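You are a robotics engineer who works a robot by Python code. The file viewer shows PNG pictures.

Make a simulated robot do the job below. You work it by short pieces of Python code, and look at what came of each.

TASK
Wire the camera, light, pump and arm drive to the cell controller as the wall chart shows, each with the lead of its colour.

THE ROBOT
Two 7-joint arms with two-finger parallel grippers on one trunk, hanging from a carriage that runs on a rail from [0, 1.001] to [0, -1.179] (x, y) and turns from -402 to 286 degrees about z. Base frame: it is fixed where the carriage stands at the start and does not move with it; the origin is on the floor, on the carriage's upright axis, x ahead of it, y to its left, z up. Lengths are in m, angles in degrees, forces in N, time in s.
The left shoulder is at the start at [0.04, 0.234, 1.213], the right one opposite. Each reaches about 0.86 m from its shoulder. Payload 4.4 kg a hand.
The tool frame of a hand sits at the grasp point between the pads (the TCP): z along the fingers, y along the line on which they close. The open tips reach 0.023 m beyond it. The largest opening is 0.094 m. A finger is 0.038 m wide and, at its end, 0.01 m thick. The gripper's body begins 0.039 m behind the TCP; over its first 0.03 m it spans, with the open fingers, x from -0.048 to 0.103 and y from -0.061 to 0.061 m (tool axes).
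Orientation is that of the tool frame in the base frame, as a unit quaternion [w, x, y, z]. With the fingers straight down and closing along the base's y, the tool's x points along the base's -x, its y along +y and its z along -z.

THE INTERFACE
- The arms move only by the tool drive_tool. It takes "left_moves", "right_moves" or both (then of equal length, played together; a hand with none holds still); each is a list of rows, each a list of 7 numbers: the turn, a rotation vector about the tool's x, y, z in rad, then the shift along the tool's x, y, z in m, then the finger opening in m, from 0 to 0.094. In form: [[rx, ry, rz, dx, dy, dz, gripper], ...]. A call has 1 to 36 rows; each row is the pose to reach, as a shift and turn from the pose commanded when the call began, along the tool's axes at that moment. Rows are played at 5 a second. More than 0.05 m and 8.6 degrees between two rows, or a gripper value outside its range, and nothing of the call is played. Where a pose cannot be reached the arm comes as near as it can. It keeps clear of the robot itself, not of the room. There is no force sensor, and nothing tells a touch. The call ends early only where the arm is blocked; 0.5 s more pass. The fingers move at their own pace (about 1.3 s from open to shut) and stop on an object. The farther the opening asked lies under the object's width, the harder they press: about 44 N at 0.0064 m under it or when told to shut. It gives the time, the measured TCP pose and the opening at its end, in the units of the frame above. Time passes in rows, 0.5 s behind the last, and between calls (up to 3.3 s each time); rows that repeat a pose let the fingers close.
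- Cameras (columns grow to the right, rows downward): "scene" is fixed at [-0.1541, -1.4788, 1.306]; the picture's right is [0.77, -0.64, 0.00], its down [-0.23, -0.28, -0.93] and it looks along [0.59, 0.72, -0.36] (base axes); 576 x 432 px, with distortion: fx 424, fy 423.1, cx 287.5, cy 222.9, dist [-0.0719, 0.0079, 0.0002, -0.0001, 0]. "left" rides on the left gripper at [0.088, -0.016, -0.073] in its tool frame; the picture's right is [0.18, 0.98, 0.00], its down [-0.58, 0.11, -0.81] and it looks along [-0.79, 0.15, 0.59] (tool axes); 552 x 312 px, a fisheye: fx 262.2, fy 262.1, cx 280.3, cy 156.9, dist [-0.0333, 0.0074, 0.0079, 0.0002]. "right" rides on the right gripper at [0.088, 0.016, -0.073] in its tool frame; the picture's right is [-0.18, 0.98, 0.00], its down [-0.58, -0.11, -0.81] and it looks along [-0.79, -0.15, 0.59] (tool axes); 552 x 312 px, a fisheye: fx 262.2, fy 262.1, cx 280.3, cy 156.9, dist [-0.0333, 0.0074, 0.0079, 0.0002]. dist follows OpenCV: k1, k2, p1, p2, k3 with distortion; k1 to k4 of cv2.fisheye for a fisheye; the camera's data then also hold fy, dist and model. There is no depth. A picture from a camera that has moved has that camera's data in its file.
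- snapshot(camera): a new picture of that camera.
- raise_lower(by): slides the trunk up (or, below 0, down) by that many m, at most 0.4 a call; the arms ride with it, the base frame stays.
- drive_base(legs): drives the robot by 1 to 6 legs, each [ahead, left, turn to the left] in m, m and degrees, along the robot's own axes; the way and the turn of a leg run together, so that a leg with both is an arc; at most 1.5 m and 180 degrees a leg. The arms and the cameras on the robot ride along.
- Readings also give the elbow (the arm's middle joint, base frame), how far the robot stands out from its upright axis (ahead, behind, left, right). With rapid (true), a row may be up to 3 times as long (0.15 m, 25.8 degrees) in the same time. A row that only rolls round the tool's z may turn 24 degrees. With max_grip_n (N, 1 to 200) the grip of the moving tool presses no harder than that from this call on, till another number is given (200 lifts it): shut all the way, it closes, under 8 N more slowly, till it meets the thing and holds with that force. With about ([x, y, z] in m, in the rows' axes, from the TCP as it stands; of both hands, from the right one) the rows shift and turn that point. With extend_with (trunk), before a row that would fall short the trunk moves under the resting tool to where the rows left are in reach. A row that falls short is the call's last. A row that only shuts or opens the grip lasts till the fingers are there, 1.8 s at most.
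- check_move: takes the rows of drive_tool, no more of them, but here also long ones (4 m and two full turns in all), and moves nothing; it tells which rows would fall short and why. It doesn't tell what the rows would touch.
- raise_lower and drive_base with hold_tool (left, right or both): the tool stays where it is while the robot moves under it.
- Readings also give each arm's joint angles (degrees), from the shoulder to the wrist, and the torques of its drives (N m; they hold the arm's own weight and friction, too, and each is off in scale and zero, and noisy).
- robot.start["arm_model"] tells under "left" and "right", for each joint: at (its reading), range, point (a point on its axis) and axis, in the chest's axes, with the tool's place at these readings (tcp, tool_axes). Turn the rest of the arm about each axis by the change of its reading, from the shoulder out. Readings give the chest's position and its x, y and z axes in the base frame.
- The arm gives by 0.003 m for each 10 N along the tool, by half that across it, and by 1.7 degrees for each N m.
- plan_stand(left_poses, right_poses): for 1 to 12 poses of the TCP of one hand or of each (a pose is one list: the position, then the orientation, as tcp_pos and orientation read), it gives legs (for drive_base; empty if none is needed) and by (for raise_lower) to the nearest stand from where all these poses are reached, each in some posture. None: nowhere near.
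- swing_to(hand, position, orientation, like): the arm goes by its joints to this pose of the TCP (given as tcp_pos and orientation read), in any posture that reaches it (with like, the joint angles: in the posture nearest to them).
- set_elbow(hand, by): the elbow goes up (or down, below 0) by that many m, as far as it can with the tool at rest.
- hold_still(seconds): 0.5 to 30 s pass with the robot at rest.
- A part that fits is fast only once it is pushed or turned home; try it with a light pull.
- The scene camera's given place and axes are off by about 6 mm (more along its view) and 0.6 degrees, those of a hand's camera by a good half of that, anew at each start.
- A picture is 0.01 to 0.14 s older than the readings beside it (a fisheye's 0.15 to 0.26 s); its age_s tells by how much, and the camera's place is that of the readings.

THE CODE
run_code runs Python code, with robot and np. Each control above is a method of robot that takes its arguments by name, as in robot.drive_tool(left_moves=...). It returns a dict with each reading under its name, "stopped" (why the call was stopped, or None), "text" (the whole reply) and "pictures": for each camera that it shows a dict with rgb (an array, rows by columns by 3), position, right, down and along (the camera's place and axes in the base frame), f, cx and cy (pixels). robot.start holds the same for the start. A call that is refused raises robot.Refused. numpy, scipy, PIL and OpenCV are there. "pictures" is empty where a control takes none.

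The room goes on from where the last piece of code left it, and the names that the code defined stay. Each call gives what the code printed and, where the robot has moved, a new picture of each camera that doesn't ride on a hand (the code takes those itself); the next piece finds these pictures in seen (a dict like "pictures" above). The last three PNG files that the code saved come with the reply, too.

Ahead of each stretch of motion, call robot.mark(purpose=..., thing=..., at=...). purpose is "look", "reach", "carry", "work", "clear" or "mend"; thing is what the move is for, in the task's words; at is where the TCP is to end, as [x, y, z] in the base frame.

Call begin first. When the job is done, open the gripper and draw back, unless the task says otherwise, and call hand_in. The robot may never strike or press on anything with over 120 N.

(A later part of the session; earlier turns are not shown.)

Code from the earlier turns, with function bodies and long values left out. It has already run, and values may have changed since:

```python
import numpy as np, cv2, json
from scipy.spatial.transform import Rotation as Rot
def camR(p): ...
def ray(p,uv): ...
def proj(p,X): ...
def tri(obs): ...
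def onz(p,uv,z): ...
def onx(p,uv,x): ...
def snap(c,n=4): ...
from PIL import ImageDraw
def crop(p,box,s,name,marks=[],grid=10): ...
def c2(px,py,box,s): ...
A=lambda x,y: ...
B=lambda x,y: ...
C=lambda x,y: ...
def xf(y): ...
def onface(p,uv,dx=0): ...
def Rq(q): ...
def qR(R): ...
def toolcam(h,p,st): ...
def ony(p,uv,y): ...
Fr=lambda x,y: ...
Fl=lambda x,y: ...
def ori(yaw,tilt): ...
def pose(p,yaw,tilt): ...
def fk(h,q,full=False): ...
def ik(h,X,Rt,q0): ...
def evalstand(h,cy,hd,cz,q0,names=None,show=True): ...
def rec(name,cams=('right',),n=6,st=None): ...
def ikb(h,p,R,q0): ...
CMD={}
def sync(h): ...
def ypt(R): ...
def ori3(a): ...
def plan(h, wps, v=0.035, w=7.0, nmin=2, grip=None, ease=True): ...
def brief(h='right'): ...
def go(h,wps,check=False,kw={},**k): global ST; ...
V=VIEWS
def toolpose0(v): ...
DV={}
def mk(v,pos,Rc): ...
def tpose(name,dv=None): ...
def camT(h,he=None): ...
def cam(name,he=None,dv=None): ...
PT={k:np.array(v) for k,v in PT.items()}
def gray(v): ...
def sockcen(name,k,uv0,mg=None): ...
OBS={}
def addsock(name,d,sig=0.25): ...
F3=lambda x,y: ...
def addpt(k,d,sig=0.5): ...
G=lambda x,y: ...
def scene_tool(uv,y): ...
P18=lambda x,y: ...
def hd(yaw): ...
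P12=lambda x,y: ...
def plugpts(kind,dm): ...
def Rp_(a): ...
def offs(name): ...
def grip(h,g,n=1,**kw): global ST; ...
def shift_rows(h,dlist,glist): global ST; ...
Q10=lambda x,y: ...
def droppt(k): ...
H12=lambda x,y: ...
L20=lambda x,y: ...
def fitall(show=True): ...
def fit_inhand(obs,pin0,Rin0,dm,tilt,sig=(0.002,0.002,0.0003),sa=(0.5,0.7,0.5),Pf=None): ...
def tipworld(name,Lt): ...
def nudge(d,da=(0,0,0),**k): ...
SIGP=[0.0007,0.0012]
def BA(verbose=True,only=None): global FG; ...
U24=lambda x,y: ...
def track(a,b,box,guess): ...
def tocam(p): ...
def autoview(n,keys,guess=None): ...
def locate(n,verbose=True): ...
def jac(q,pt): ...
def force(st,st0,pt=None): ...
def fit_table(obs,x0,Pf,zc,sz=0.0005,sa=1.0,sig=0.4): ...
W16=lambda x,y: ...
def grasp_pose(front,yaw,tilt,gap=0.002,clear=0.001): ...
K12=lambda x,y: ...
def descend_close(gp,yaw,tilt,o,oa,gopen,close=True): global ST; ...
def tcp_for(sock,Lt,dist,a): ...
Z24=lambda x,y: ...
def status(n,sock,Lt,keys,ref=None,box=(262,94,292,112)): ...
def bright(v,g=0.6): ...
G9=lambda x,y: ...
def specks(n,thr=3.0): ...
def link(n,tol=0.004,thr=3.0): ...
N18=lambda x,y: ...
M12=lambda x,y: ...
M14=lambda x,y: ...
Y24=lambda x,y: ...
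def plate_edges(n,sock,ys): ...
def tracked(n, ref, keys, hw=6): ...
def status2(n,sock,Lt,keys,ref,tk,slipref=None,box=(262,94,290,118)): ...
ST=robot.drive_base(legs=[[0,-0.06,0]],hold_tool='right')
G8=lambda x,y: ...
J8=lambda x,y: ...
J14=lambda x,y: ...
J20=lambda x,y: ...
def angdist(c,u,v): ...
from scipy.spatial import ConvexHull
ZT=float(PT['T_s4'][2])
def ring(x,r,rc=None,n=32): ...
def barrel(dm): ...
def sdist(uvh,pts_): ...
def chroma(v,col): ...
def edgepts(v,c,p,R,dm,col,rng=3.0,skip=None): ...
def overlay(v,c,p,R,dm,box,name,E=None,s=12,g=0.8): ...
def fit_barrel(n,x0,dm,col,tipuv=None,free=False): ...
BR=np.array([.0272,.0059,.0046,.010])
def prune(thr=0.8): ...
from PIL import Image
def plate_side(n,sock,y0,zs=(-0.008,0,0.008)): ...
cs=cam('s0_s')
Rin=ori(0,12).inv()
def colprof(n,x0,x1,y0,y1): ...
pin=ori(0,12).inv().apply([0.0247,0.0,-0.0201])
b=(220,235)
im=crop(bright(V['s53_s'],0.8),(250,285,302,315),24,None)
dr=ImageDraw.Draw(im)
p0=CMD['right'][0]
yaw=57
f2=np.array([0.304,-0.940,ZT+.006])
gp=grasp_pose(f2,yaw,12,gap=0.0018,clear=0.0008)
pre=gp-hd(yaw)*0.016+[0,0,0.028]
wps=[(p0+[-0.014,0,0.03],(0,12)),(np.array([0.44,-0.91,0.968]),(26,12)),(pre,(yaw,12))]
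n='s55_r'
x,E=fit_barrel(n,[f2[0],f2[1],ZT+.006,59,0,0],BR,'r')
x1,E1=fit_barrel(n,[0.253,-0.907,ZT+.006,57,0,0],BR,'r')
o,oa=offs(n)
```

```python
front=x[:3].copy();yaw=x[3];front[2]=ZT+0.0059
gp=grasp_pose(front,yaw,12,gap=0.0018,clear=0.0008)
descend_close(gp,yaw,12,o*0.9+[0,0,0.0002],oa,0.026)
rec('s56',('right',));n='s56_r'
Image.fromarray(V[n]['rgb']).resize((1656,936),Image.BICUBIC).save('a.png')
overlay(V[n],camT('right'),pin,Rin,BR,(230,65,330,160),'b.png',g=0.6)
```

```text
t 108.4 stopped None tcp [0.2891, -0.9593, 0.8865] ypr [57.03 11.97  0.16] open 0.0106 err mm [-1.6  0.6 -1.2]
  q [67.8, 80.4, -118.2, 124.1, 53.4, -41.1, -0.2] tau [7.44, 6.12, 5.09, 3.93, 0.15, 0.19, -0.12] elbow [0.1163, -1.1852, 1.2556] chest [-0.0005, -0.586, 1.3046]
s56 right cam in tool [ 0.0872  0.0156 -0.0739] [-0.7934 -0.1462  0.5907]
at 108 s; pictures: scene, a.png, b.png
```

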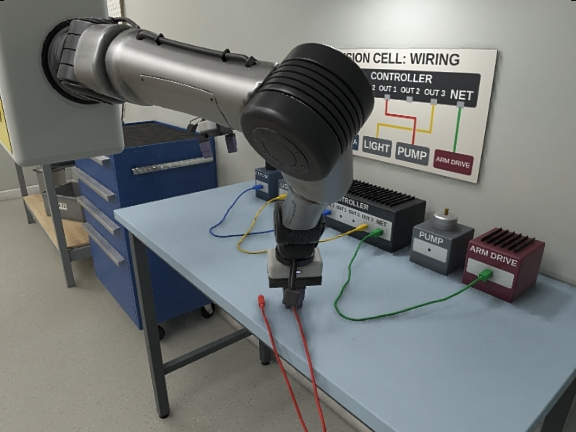

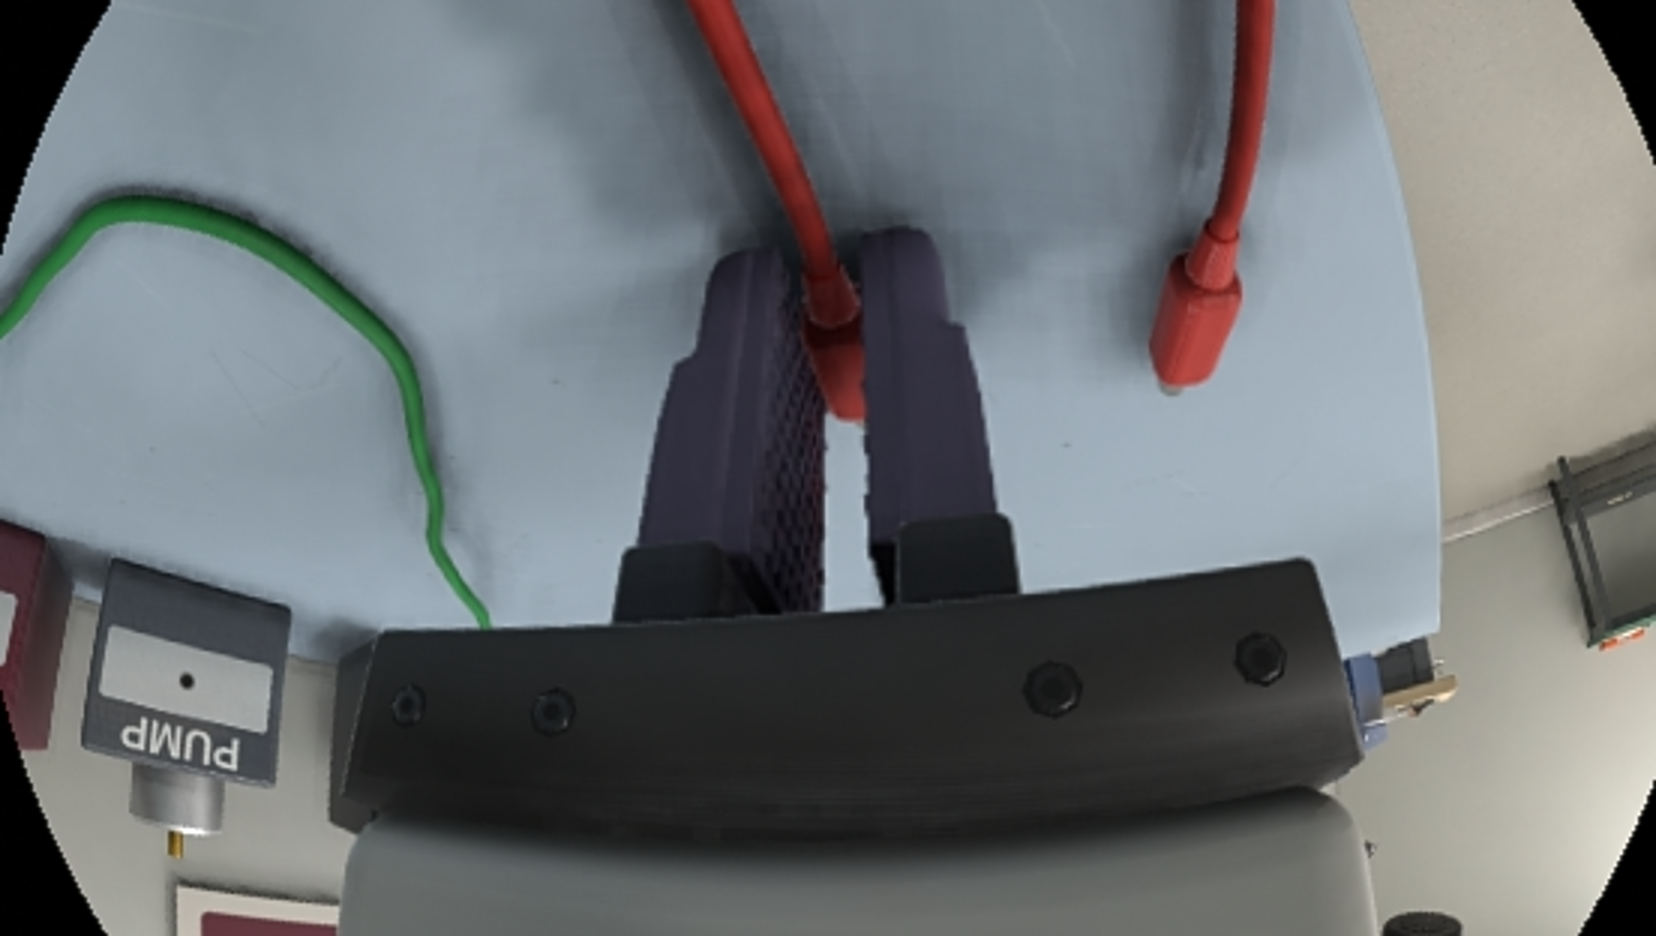

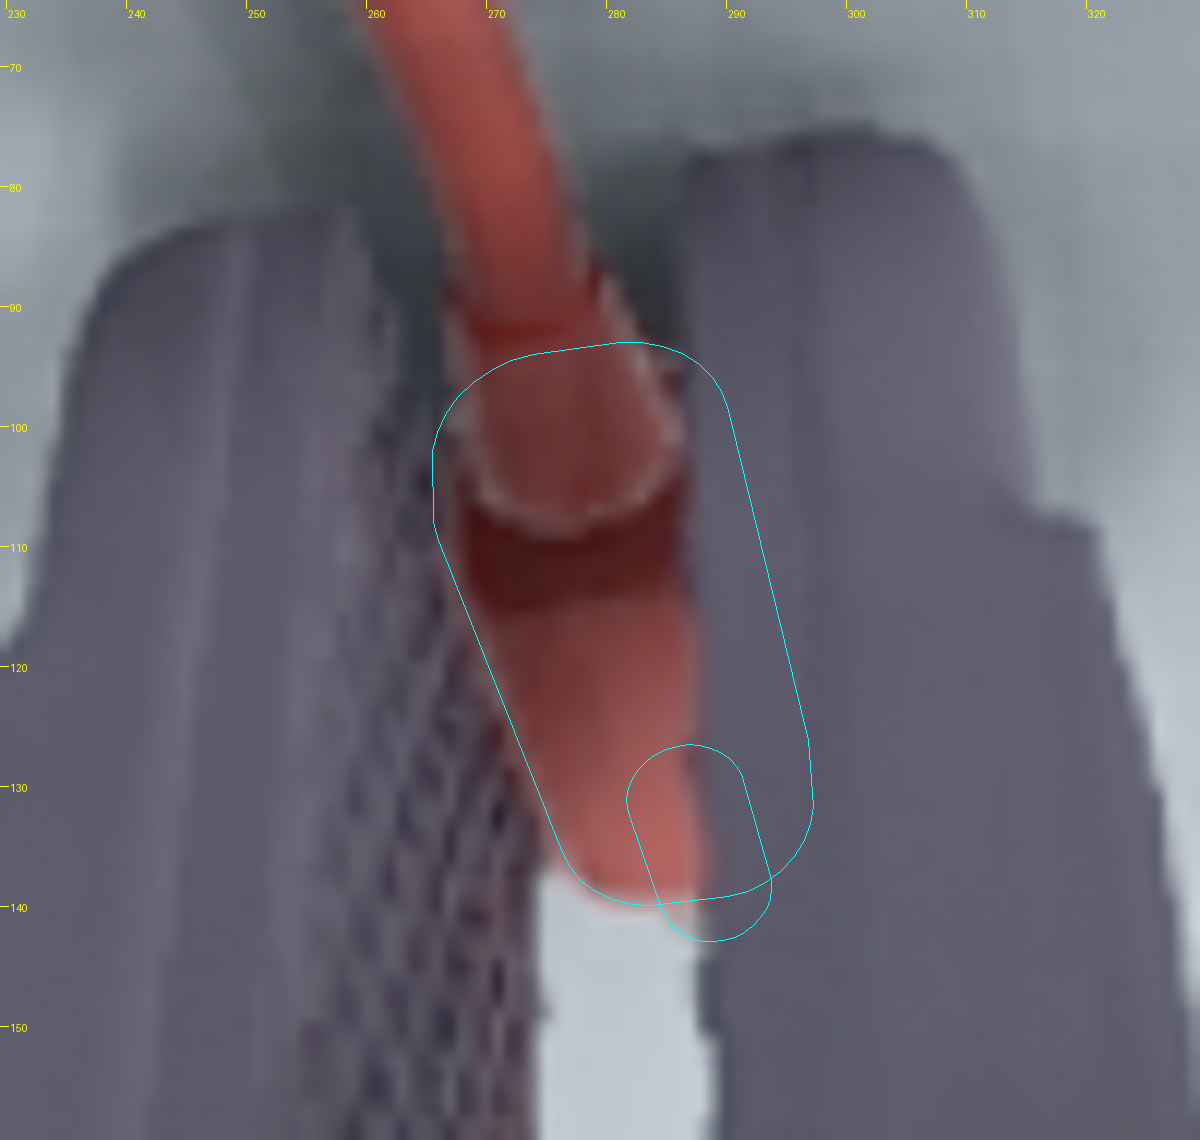

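```python
n='s56_r'
addsock(n,{'pump':F3(187,680)})
addpt('pumpBL',{n:F3(291,607)},0.8);addpt('pumpBR',{n:F3(113,559)},0.8)
link(n);locate(n)
t,R=tpose(n);print('ypt',ypt(R))
pw=R.inv().apply(front-t);print('table based',ori(0,12).apply(pw)*1000)
def colprof2(n,x0,x1,y0,y1):
    a=V[n]['rgb'][y0:y1,x0:x1].astype(float).mean(1);return np.round(a[:,0]-a[:,2]).astype(int),np.round(a[:,2]).astype(int)
print(colprof2(n,279,284,135,144),colprof2('s49_r',279,284,135,144))
tg=tcp_for(PT['pump'],BR[3],0.014,(0,12))+[0.001,0.0003,0.0012];print(tg)
p0=CMD['right'][0]
wps=[(p0+[0.005,0.004,0.026],(yaw-2,12)),(np.array([0.40,-0.995,0.933]),(22,12)),(tg+[-0.05,0,0.001],(0,12)),(tg,(0,12))]
go('right',wps,v=0.024,w=5.5,check=True)
```

```text
s56_r 5 specks 4 linked
s56_r dv [-0.8  0.5  0. ] [-0.01 -0.01  0.02] res [-0.  -0.1 -0.1  0.4 -0.2  0.2  0.3  0.3  0.4 -0.4] +- [0.3 0.3 0.2]
ypt [57.0779 12.0422  0.1816]
table based [ 24.5624  -1.0642 -20.0554]
(array([ 80,  80,  78,  68,  47,  17, -10, -23, -26]), array([ 47,  46,  46,  50,  83, 133, 175, 177, 178])) (array([113, 114, 108,  90,  55,  15, -13, -24, -26]), array([ 24,  25,  30,  47,  88, 132, 156, 164, 165]))
[ 0.5728 -1.0381  0.9307]
18 rows; every row is in reach
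at 108 s; pictures: scene
```

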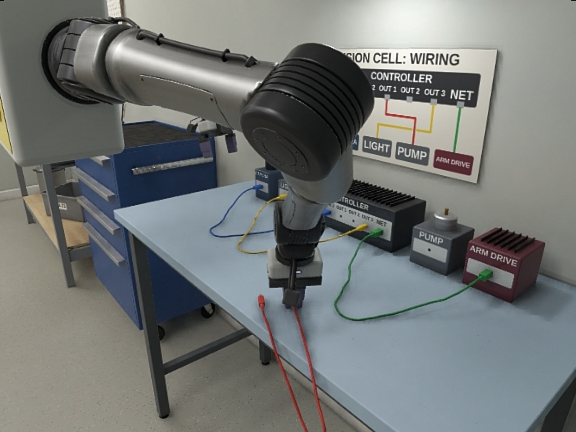

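```python
pin=ori(0,12).inv().apply([0.0248,0.0,-0.0198])
tg=tcp_for(PT['pump'],BR[3],0.014,(0,12))+[0.001,0.0003,0.0012]
robot.mark(purpose='carry',thing='red lead plug to the pump',at=[float(v) for v in tg])
wps=[(p0+[0.005,0.004,0.026],(yaw-2,12)),(np.array([0.40,-0.995,0.933]),(22,12)),(tg+[-0.05,0,0.001],(0,12)),(tg,(0,12))]
go('right',wps,v=0.024,w=5.5);stf=ST
rec('s57',('right',));n='s57_r'
Image.fromarray(V[n]['rgb']).resize((1656,936),Image.BICUBIC).save('a.png')
print(track('s56_r',n,(268,98,287,116),(0,0)),colprof2(n,279,284,135,144))
overlay(V[n],camT('right'),pin,Rin,BR,(230,65,330,160),'b.png',g=0.6)
```

```text
t 112.3 stopped None tcp [0.5716, -1.0383, 0.9296] ypr [-0.02 11.93  0.23] open 0.0106 err mm [-1.1 -0.2 -0.8]
  q [78.6, 56.6, -108.9, 77.7, 84.1, -50.0, 25.2] tau [17.83, 2.91, 7.62, -0.02, 0.17, 0.26, -0.16] elbow [0.2619, -1.1145, 1.2458] chest [-0.0003, -0.5857, 1.301]
s57 right cam in tool [ 0.0871  0.0168 -0.0713] [-0.7925 -0.1479  0.5916]
(array([-0.8914,  0.3756]), np.float64(12.206817509606653)) (array([64, 68, 67, 59, 43, 22,  4, -5, -6]), array([28, 30, 31, 35, 54, 77, 86, 87, 87]))
at 112 s; pictures: scene, a.png, b.png
```

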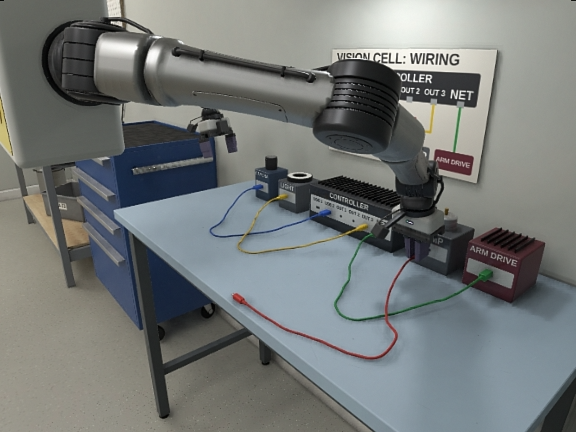

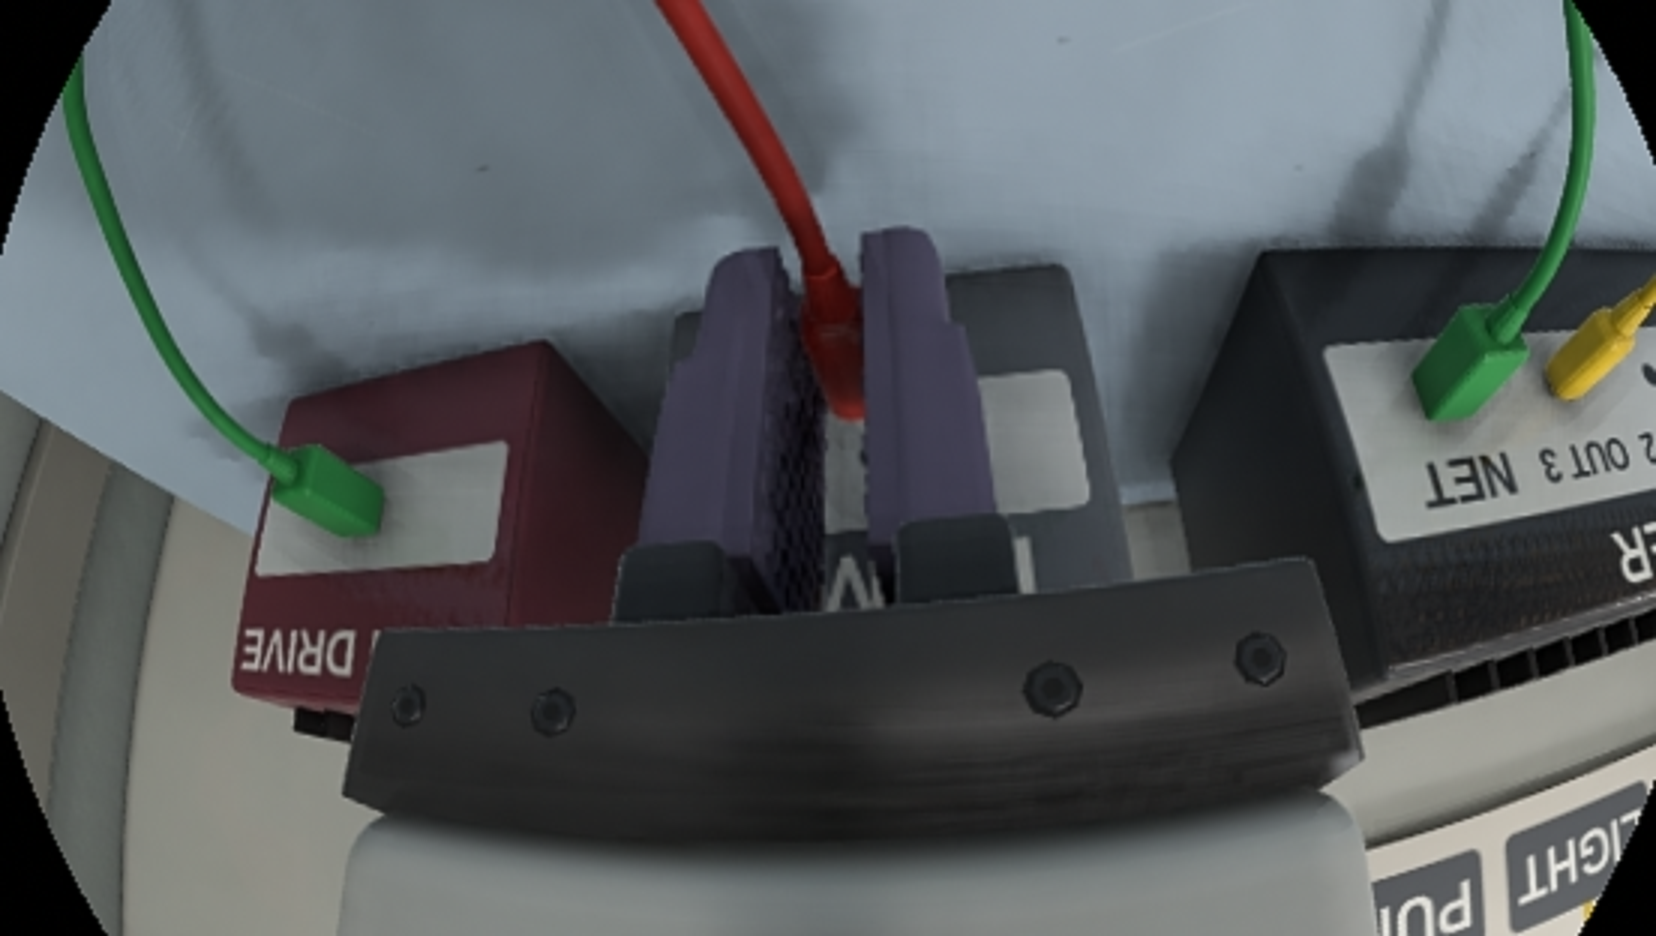

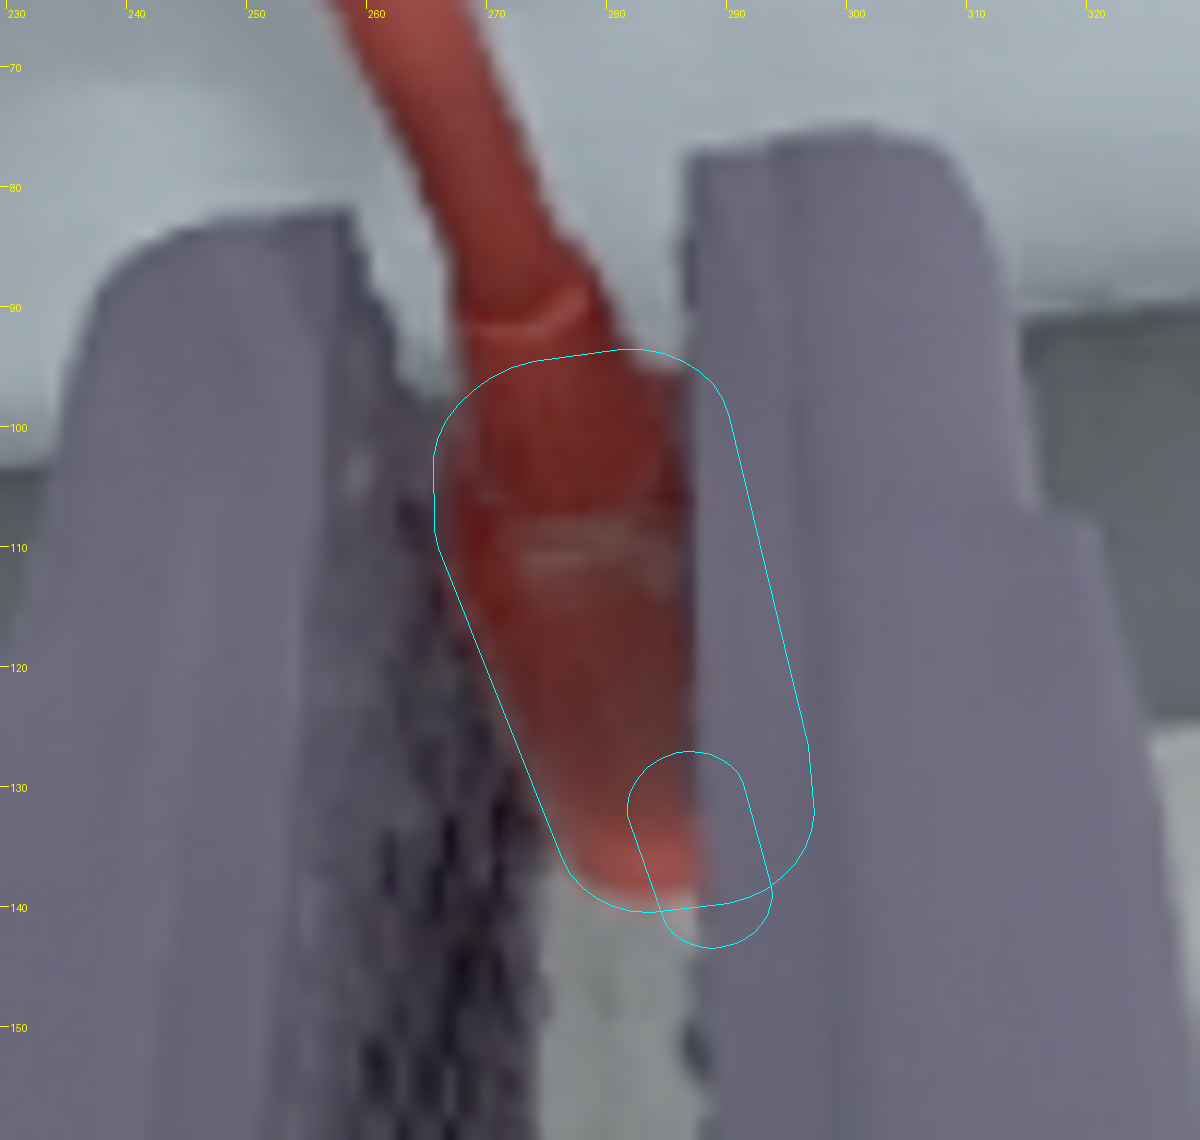

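```python
n='s57_r'
rec('s57',('scene',))
crop(V['s57_s'],(215,275,295,335),16,'a.png')
addpt('pumpBL',{n:F3(1066,263)},0.9);addpt('driveBL',{n:F3(546,339)},0.8);addpt('ctrlBR',{n:F3(1265,250)},0.8)
link(n);SIGP[0]=0.001;locate(n);SIGP[0]=0.0007
print([k for nn,k in OBS if nn==n])
tip,ang=tipworld(n,BR[3]);d=(PT['pump']-tip);print(d*1000,ang)
for nn in [nn for nn,k in OBS if k=='pump' and nn.endswith('_r') and np.linalg.norm(cam(nn)['position']-PT['pump'])<0.32]+[n]:
    print(nn,np.round(np.linalg.norm(cam(nn)['position']-PT['pump']),2),plate_edges(nn,'pump',[0.03]),plate_side(nn,'pump',0.043),plate_side(nn,'pump',-0.043))
uv=[proj(cam(n),PT['pump']+[0,0.00385*np.cos(a),0.00385*np.sin(a)]) for a in np.linspace(0,2*np.pi,13)]
crop(bright(V[n],0.7),(265,125,385,185),12,'b.png',marks=uv)
```

```text
s57_r 4 specks 3 linked
s57_r dv [-0.5 -0.2 -0.6] [-0.03  0.01  0.05] res [-0.8 -0.2  1.6 -0.1 -1.1  0.6 -0.1 -0.6  0.6 -0.7 -0.   1. ] +- [0.2 0.2 0.2]
['pumpBL', 'driveBL', 'ctrlBR', 'T_a39', 'T_a36', 'T_a54']
[13.9433 -0.3908  1.0251] [0.1052 0.057  0.1233]
s26_r 0.21 [[-16.05  16.1 ]] [42.86 42.8  42.81] [-43.4  -43.36 -43.38]
s35_r 0.23 [[-15.89  16.15]] [43.39 43.42 43.4 ] [-42.78 -42.72 -42.85]
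s50_r 0.26 [[-15.93  16.33]] [43.6  43.49 43.55] [-42.49 -42.38 -42.45]
s54_r 0.25 [[-15.91  16.28]] [43.72 43.56 43.61] [-42.91 -43.08 -43.02]
s57_r 0.17 [[-16.04  16.18]] [42.89 43.   42.95] [-43.64 -42.99 -42.83]
at 112 s; pictures: a.png, b.png
```

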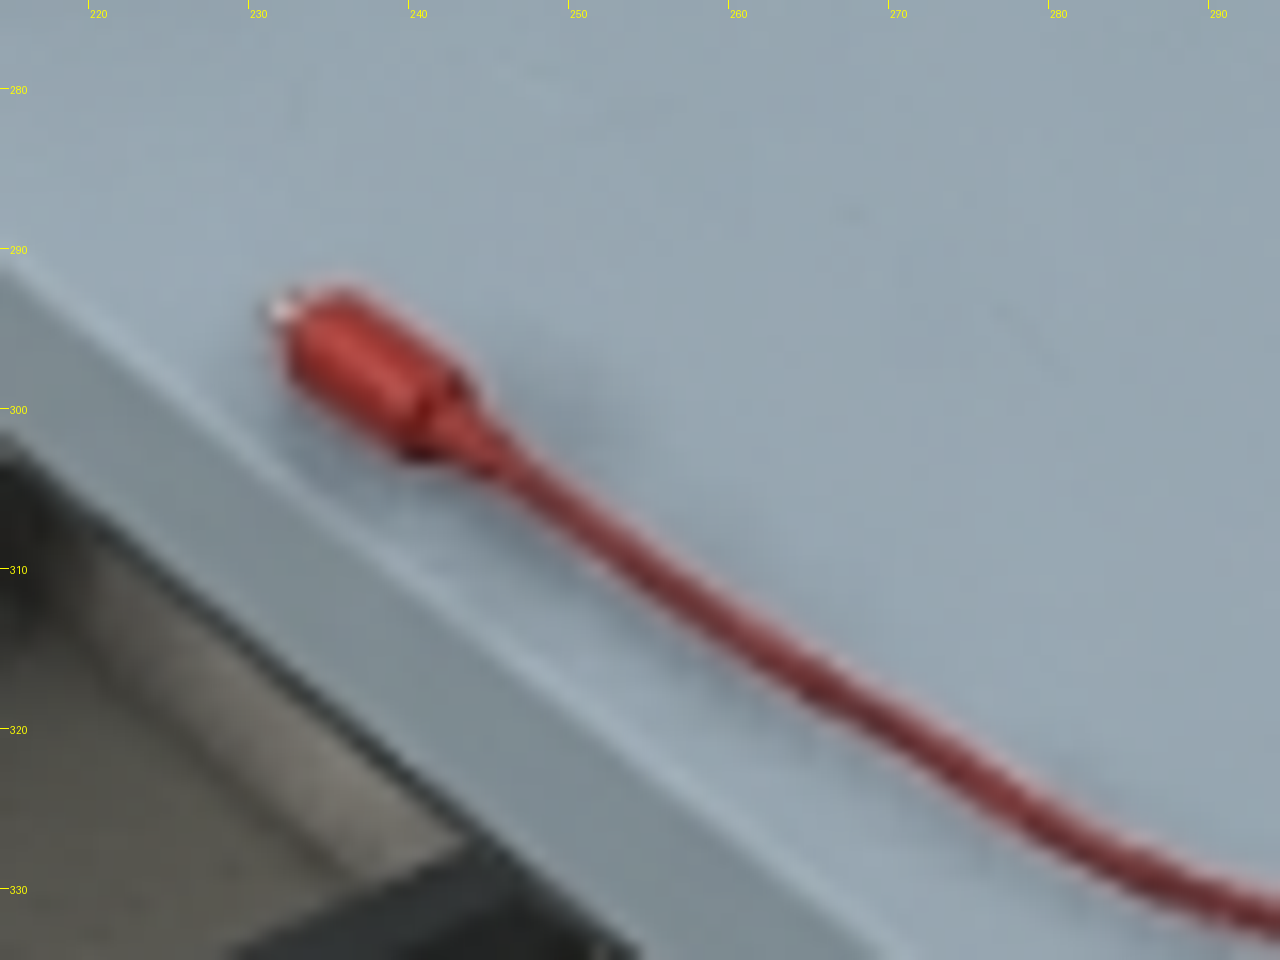

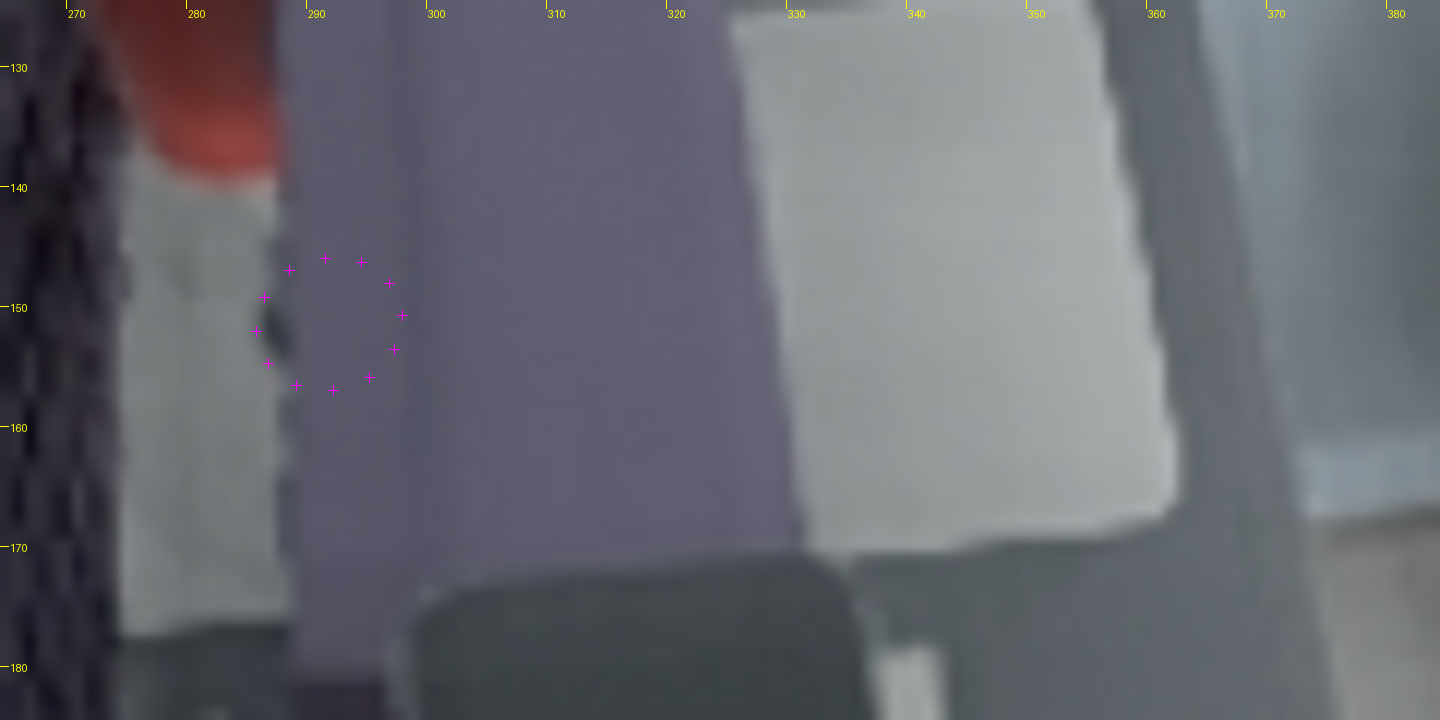

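```python
robot.mark(purpose='work',thing='red lead plug into the pump',at=[0.594,-1.0385,0.9305])
dy,dz=-0.0004,0.0010
shift_rows('right',[[0.004,dy,dz],[0.009,dy,dz],[0.013,dy,dz],[0.016,dy,dz],[0.019,dy,dz],[0.0215,dy,dz]],[0]*6)
force(ST,stf)
d=status2('s58','pump',BR[3],[],'s57_r',['pumpBL','driveBL','ctrlBR'],'s57_r')
print(plate_edges('s58_r','pump',[0.033]),plate_side('s58_r','pump',0.043))
crop(bright(V['s58_r'],0.8),(180,55,400,205),6,'a.png')
```

```text
t 113.8 stopped None tcp [0.5881, -1.039, 0.9292] ypr [ 0.21 11.48  0.21] open 0.0106 err mm [-6.1 -0.5 -2.2]
  q [78.1, 53.9, -107.5, 72.7, 86.6, -51.1, 21.8] tau [20.06, 1.89, 8.56, -2.13, -0.53, 1.45, -0.09] elbow [0.2739, -1.1039, 1.241] chest [-0.0019, -0.5848, 1.3023]
force on the thing [ 9.3 -2.3 -3.1] resid [ 0.39 -0.36 -0.34 -0.1   0.01 -0.02  0.02]
s58 right cam in tool [ 0.0854  0.0175 -0.0734] [-0.7933 -0.15    0.5899]
s58_r dv [ 0.4 -0.4 -0.3] [-0.01 -0.    0.02] res [-0.5  0.4  0.3  0.1  0.3 -0.5] +- [0.3 0.2 0.2]
socket - tip mm [-3.91  0.12  0.11] plug angles [0.19 0.44 0.2 ]
slip px (array([-0.0731, -0.0618]), np.float64(6.21453525040203))
[[-16.04  16.18]] [42.89 42.94 42.92]
at 114 s; pictures: scene, a.png
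```

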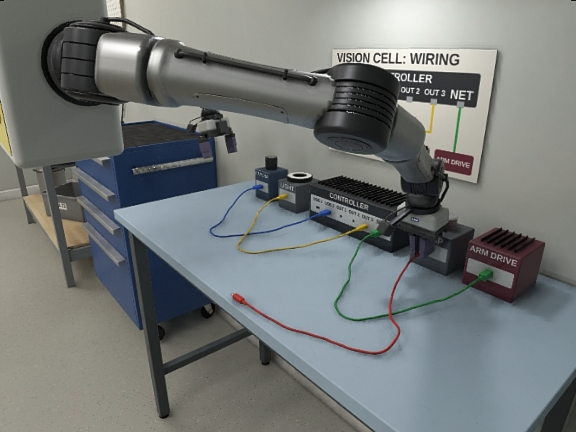

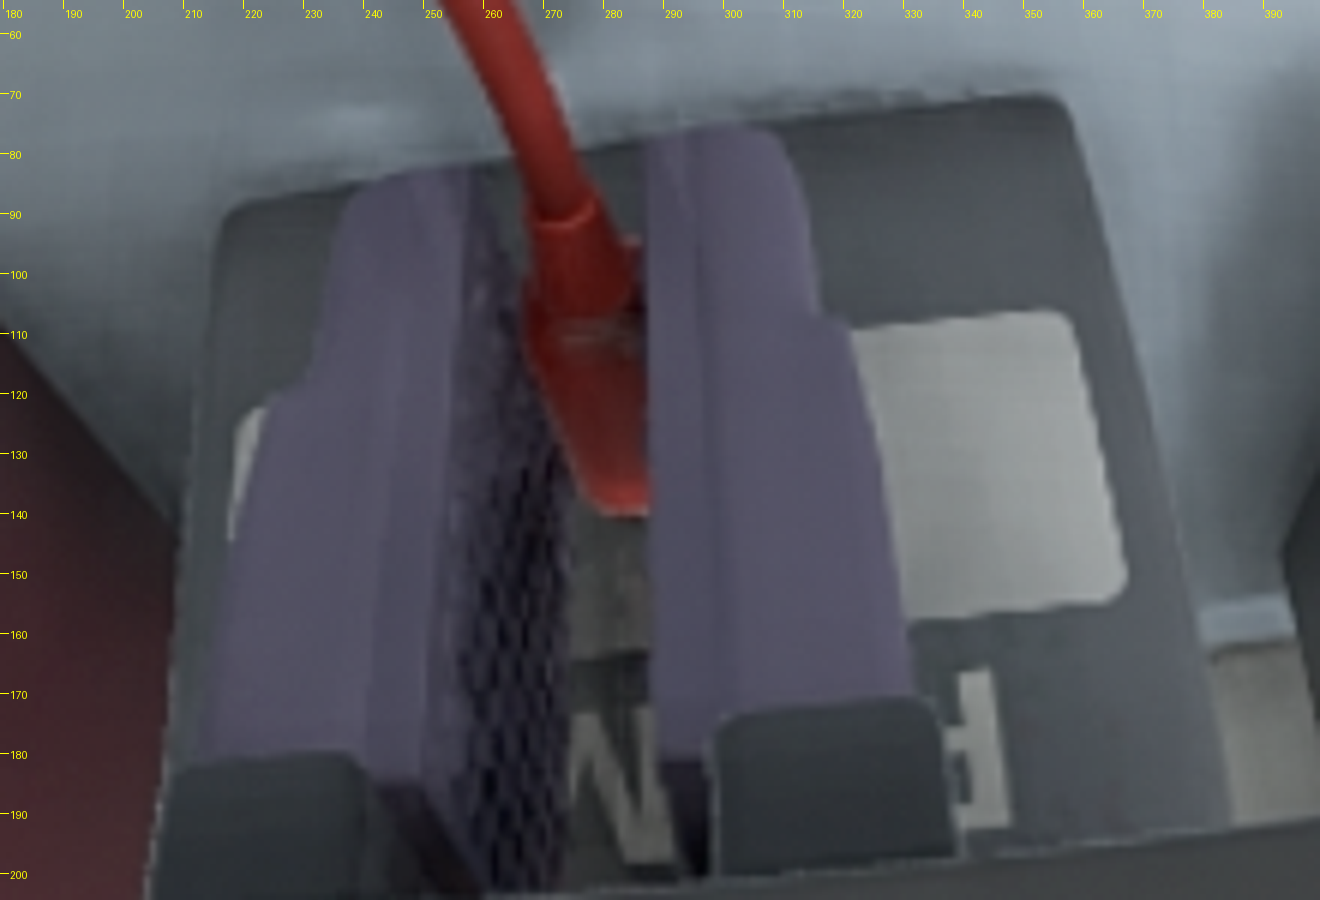

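```python
shift_rows('right',[[0.0035,0,0],[0.007,0,0],[0.010,0,0],[0.0125,0,0]],[0]*4)
force(ST,stf)
d=status2('s59','pump',BR[3],[],'s57_r',['pumpBL','driveBL','ctrlBR'],'s57_r')
print(plate_edges('s59_r','pump',[0.033]),plate_side('s59_r','pump',0.043))
```

```text
t 114.9 stopped None tcp [0.594, -1.0382, 0.9302] ypr [ 0.19 11.02  0.44] open 0.0106 err mm [-12.7   0.3  -1.2]
  q [77.9, 52.6, -106.7, 70.3, 87.9, -52.1, 20.0] tau [23.8, -1.31, 10.8, -4.89, -1.72, 4.21, 0.0] elbow [0.2797, -1.0992, 1.2427] chest [-0.0047, -0.5852, 1.3014]
force on the thing [ 28.7  -4.5 -10.2] resid [ 0.79 -0.62 -0.76  0.04 -0.05 -0.04  0.06]
s59 right cam in tool [ 0.0871  0.0166 -0.0726] [-0.7921 -0.1509  0.5914]
s59_r dv [ 0.8 -0.7 -0.8] [-0.03 -0.    0.03] res [-0.4  0.7  0.4  0.3  0.1 -1.1] +- [0.3 0.2 0.2]
socket - tip mm [-9.26  0.06  0.5 ] plug angles [0.25 0.96 0.31]
slip px (array([-0.1068, -0.0784]), np.float64(6.163945174640694))
[[-16.09  16.08]] [42.86 42.87 42.89]
at 115 s; pictures: scene
```

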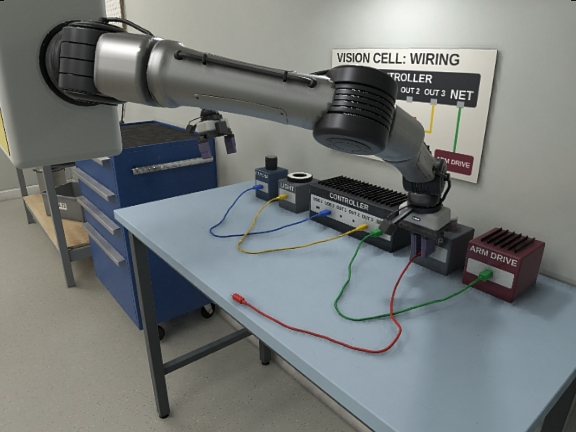

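```python
shift_rows('right',[[-0.006,0,0],[-0.011,0,0],[-0.0145,0,0]],[0]*3)
force(ST,stf)
d=status2('s60','pump',BR[3],[],'s57_r',['pumpBL','driveBL','ctrlBR'],'s57_r')
rec('s60',('scene',))
b=(215,275)
f_=onz(cs,c2(305,325,b,16),ZT+.006);r_=onz(cs,c2(440,420,b,16),ZT+.006);c_=onz(cs,c2(560,500,b,16),ZT+.005)
print(f_,r_,c_,np.degrees(np.arctan2(*(f_-r_)[[1,0]])),'edge',onz(cs,c2(200,425,b,16),ZT),onz(cs,c2(600,725,b,16),ZT))
yw=np.degrees(np.arctan2(*(f_-r_)[[1,0]]))
overlay(V['s60_s'],cs,f_,Rp_([yw,0,0]),BR,(220,283,260,313),'a.png',s=28)
```

```text
t 115.8 stopped None tcp [0.5936, -1.038, 0.9297] ypr [ 0.12 11.93 -0.01] open 0.0106 err mm [ 1.4  0.5 -1.7]
  q [77.6, 53.7, -106.8, 72.3, 86.1, -51.0, 21.9] tau [18.67, 3.84, 7.3, 0.12, 0.27, -0.27, -0.13] elbow [0.2758, -1.1047, 1.2374] chest [0.0007, -0.5858, 1.3011]
force on the thing [-4.1 -0.4  3.6] resid [ 0.36 -0.35 -0.31 -0.06 -0.01 -0.02  0.02]
s60 right cam in tool [ 0.0874  0.0159 -0.0727] [-0.7931 -0.1466  0.5913]
s60_r dv [ 0.8 -0.4 -0.7] [ 0.   -0.    0.01] res [-0.7  0.8  0.4 -0.2  0.5 -0.7] +- [0.3 0.2 0.2]
socket - tip mm [-9.01 -0.06  0.33] plug angles [0.15 0.01 0.03]
slip px (array([-0.0822, -0.0263]), np.float64(6.04571452166983))
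[ 0.2169 -0.8673  0.8672] [ 0.2177 -0.896   0.8672] [ 0.2198 -0.9183  0.8662] 91.66144028027838 edge [ 0.1993 -0.8705  0.8612] [ 0.201  -0.9532  0.8612]
at 116 s; pictures: scene, a.png
```

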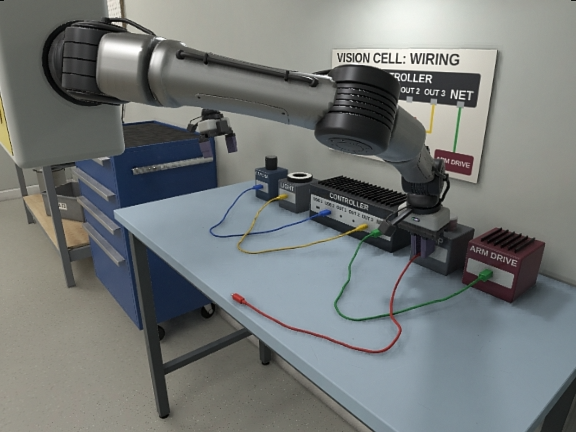

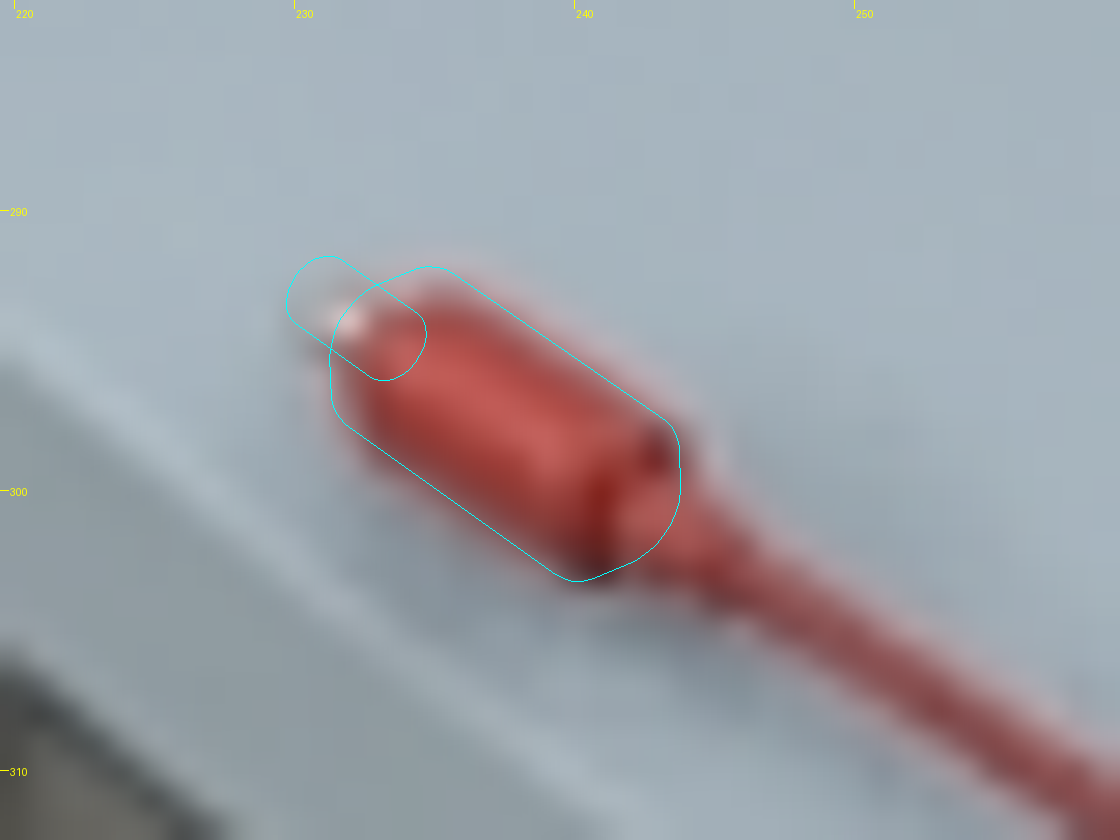

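```python
robot.mark(purpose='clear',thing='red lead plug in the pump',at=[0.593,-1.038,0.931])
grip('right',0.028)
rec('s61',('right',));n='s61_r';DV[n]=DV['s60_r'].copy();tracked(n,'s57_r',['pumpBL','driveBL','ctrlBR']);SIGP[0]=0.0015;locate(n);SIGP[0]=0.0007
overlay(V[n],cam(n),PT['pump'],Rot.identity(),BR,(230,65,330,165),'a.png',s=10)
p0=CMD['right'][0]
f1=np.array([0.2168,-0.869,ZT+.006]);yaw=93
gp=grasp_pose(f1,yaw,12,gap=0.0018,clear=0.0008);pre=gp-hd(yaw)*0.016+[0,0,0.028]
wps=[(p0+[-0.014,0,0.03],(0,12)),(np.array([0.40,-0.985,0.965]),(44,12)),(pre,(yaw,12))]
for extra in [[],[(gp,(yaw,12))],[(gp,(yaw+6,12))],[(gp,(yaw,12)),(gp+[0.004,0.004,0.028],(yaw-2,12))]]:
    go('right',wps+extra,v=0.03,w=6.5,grip=0.032,check=True)
print(ST.keys())
```

```text
t 116.9 stopped None tcp [0.5906, -1.0388, 0.9293] ypr [ 0.   11.93  0.  ] open 0.0278 err mm [-1.6 -0.3 -2.1]
  q [77.7, 54.0, -106.9, 72.9, 85.8, -51.0, 22.3] tau [19.27, 2.97, 7.46, -0.11, 0.16, 0.09, -0.16] elbow [0.2738, -1.1035, 1.2413] chest [0.0002, -0.5859, 1.3013]
s61 right cam in tool [ 0.0869  0.0167 -0.0728] [-0.7932 -0.1475  0.5908]
s61_r dv [ 1.1  0.2 -0. ] [-0.01 -0.    0.03] res [-0.7  1.4  0.4 -0.1  0.6 -1.3] +- [0.3 0.2 0.2]
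20 rows; every row is in reach
22 rows; every row is in reach
22 rows; every row is in reach
23 rows; every row is in reach
dict_keys(['stopped', 'text', 't', 'left_tcp_pos', 'left_orientation', 'left_opening', 'left_joint angles', 'left_joint torques', 'left_elbow', 'right_tcp_pos', 'right_orientation', 'right_opening', 'right_joint angles', 'right_joint torques', 'right_elbow', "right joints allow a turn about the tool's z of", 'trunk travel left (down, up)', 'robot x, y, heading', 'stands out', 'chest position', 'chest axes', 'pictures'])
at 117 s; pictures: scene, a.png
```

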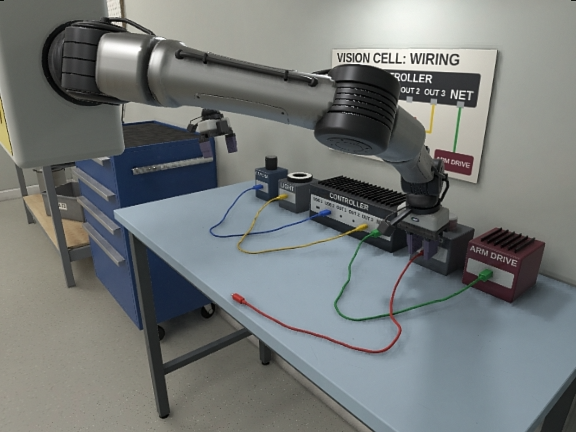

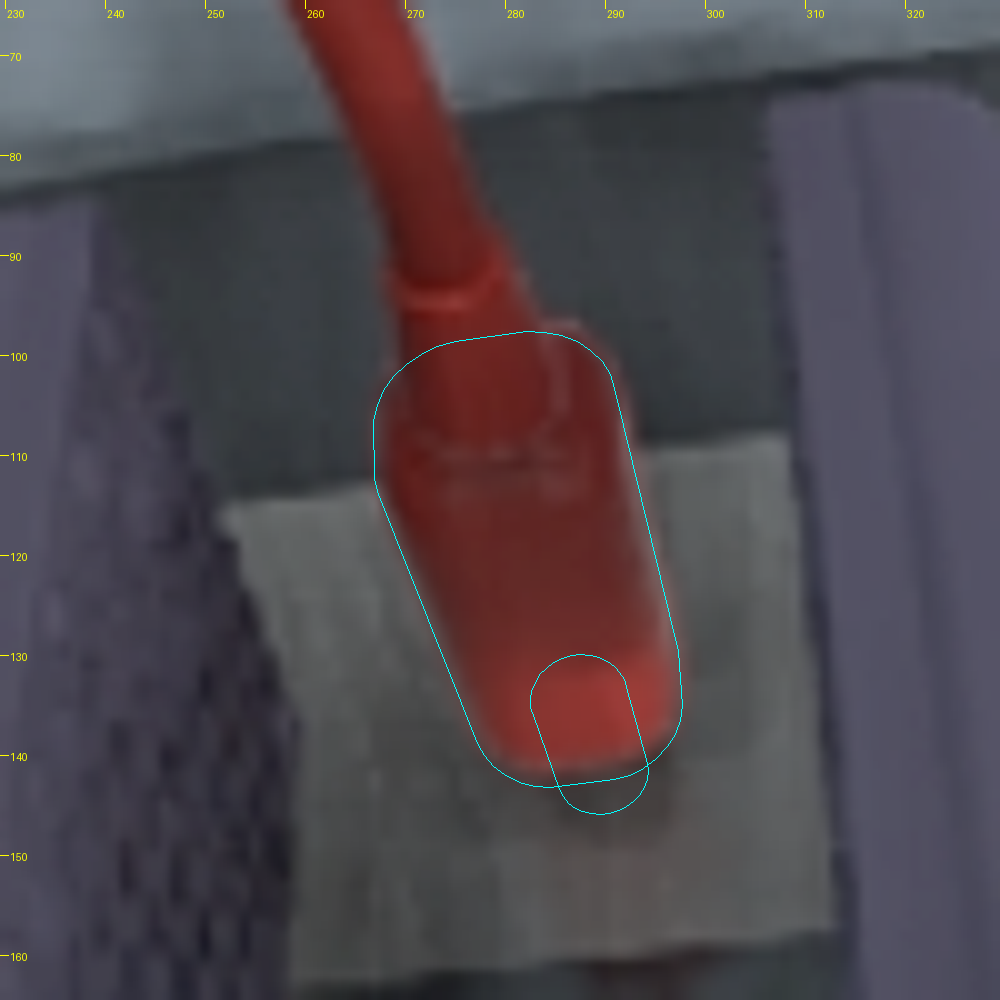

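```python
robot.mark(purpose='reach',thing='red lead, free plug',at=[float(x) for x in gp])
go('right',wps,v=0.03,w=6.5,grip=0.032)
rec('s62',('right',))
Image.fromarray(V['s62_r']['rgb']).resize((1656,936),Image.BICUBIC).save('a.png')
```

```text
t 121.4 stopped None tcp [0.2178, -0.9104, 0.9162] ypr [92.91 12.11  0.26] open 0.0315 err mm [-1.1 -0.8  0.9]
  q [66.8, 82.1, -120.5, 137.3, 50.1, -48.8, -27.6] tau [6.06, 6.03, 3.71, 5.14, 0.3, 0.14, -0.13] elbow [0.104, -1.1872, 1.26] chest [0.0012, -0.5852, 1.3029]
s62 right cam in tool [ 0.0858  0.0171 -0.0716] [-0.7919 -0.1496  0.592 ]
at 121 s; pictures: scene, a.png
```

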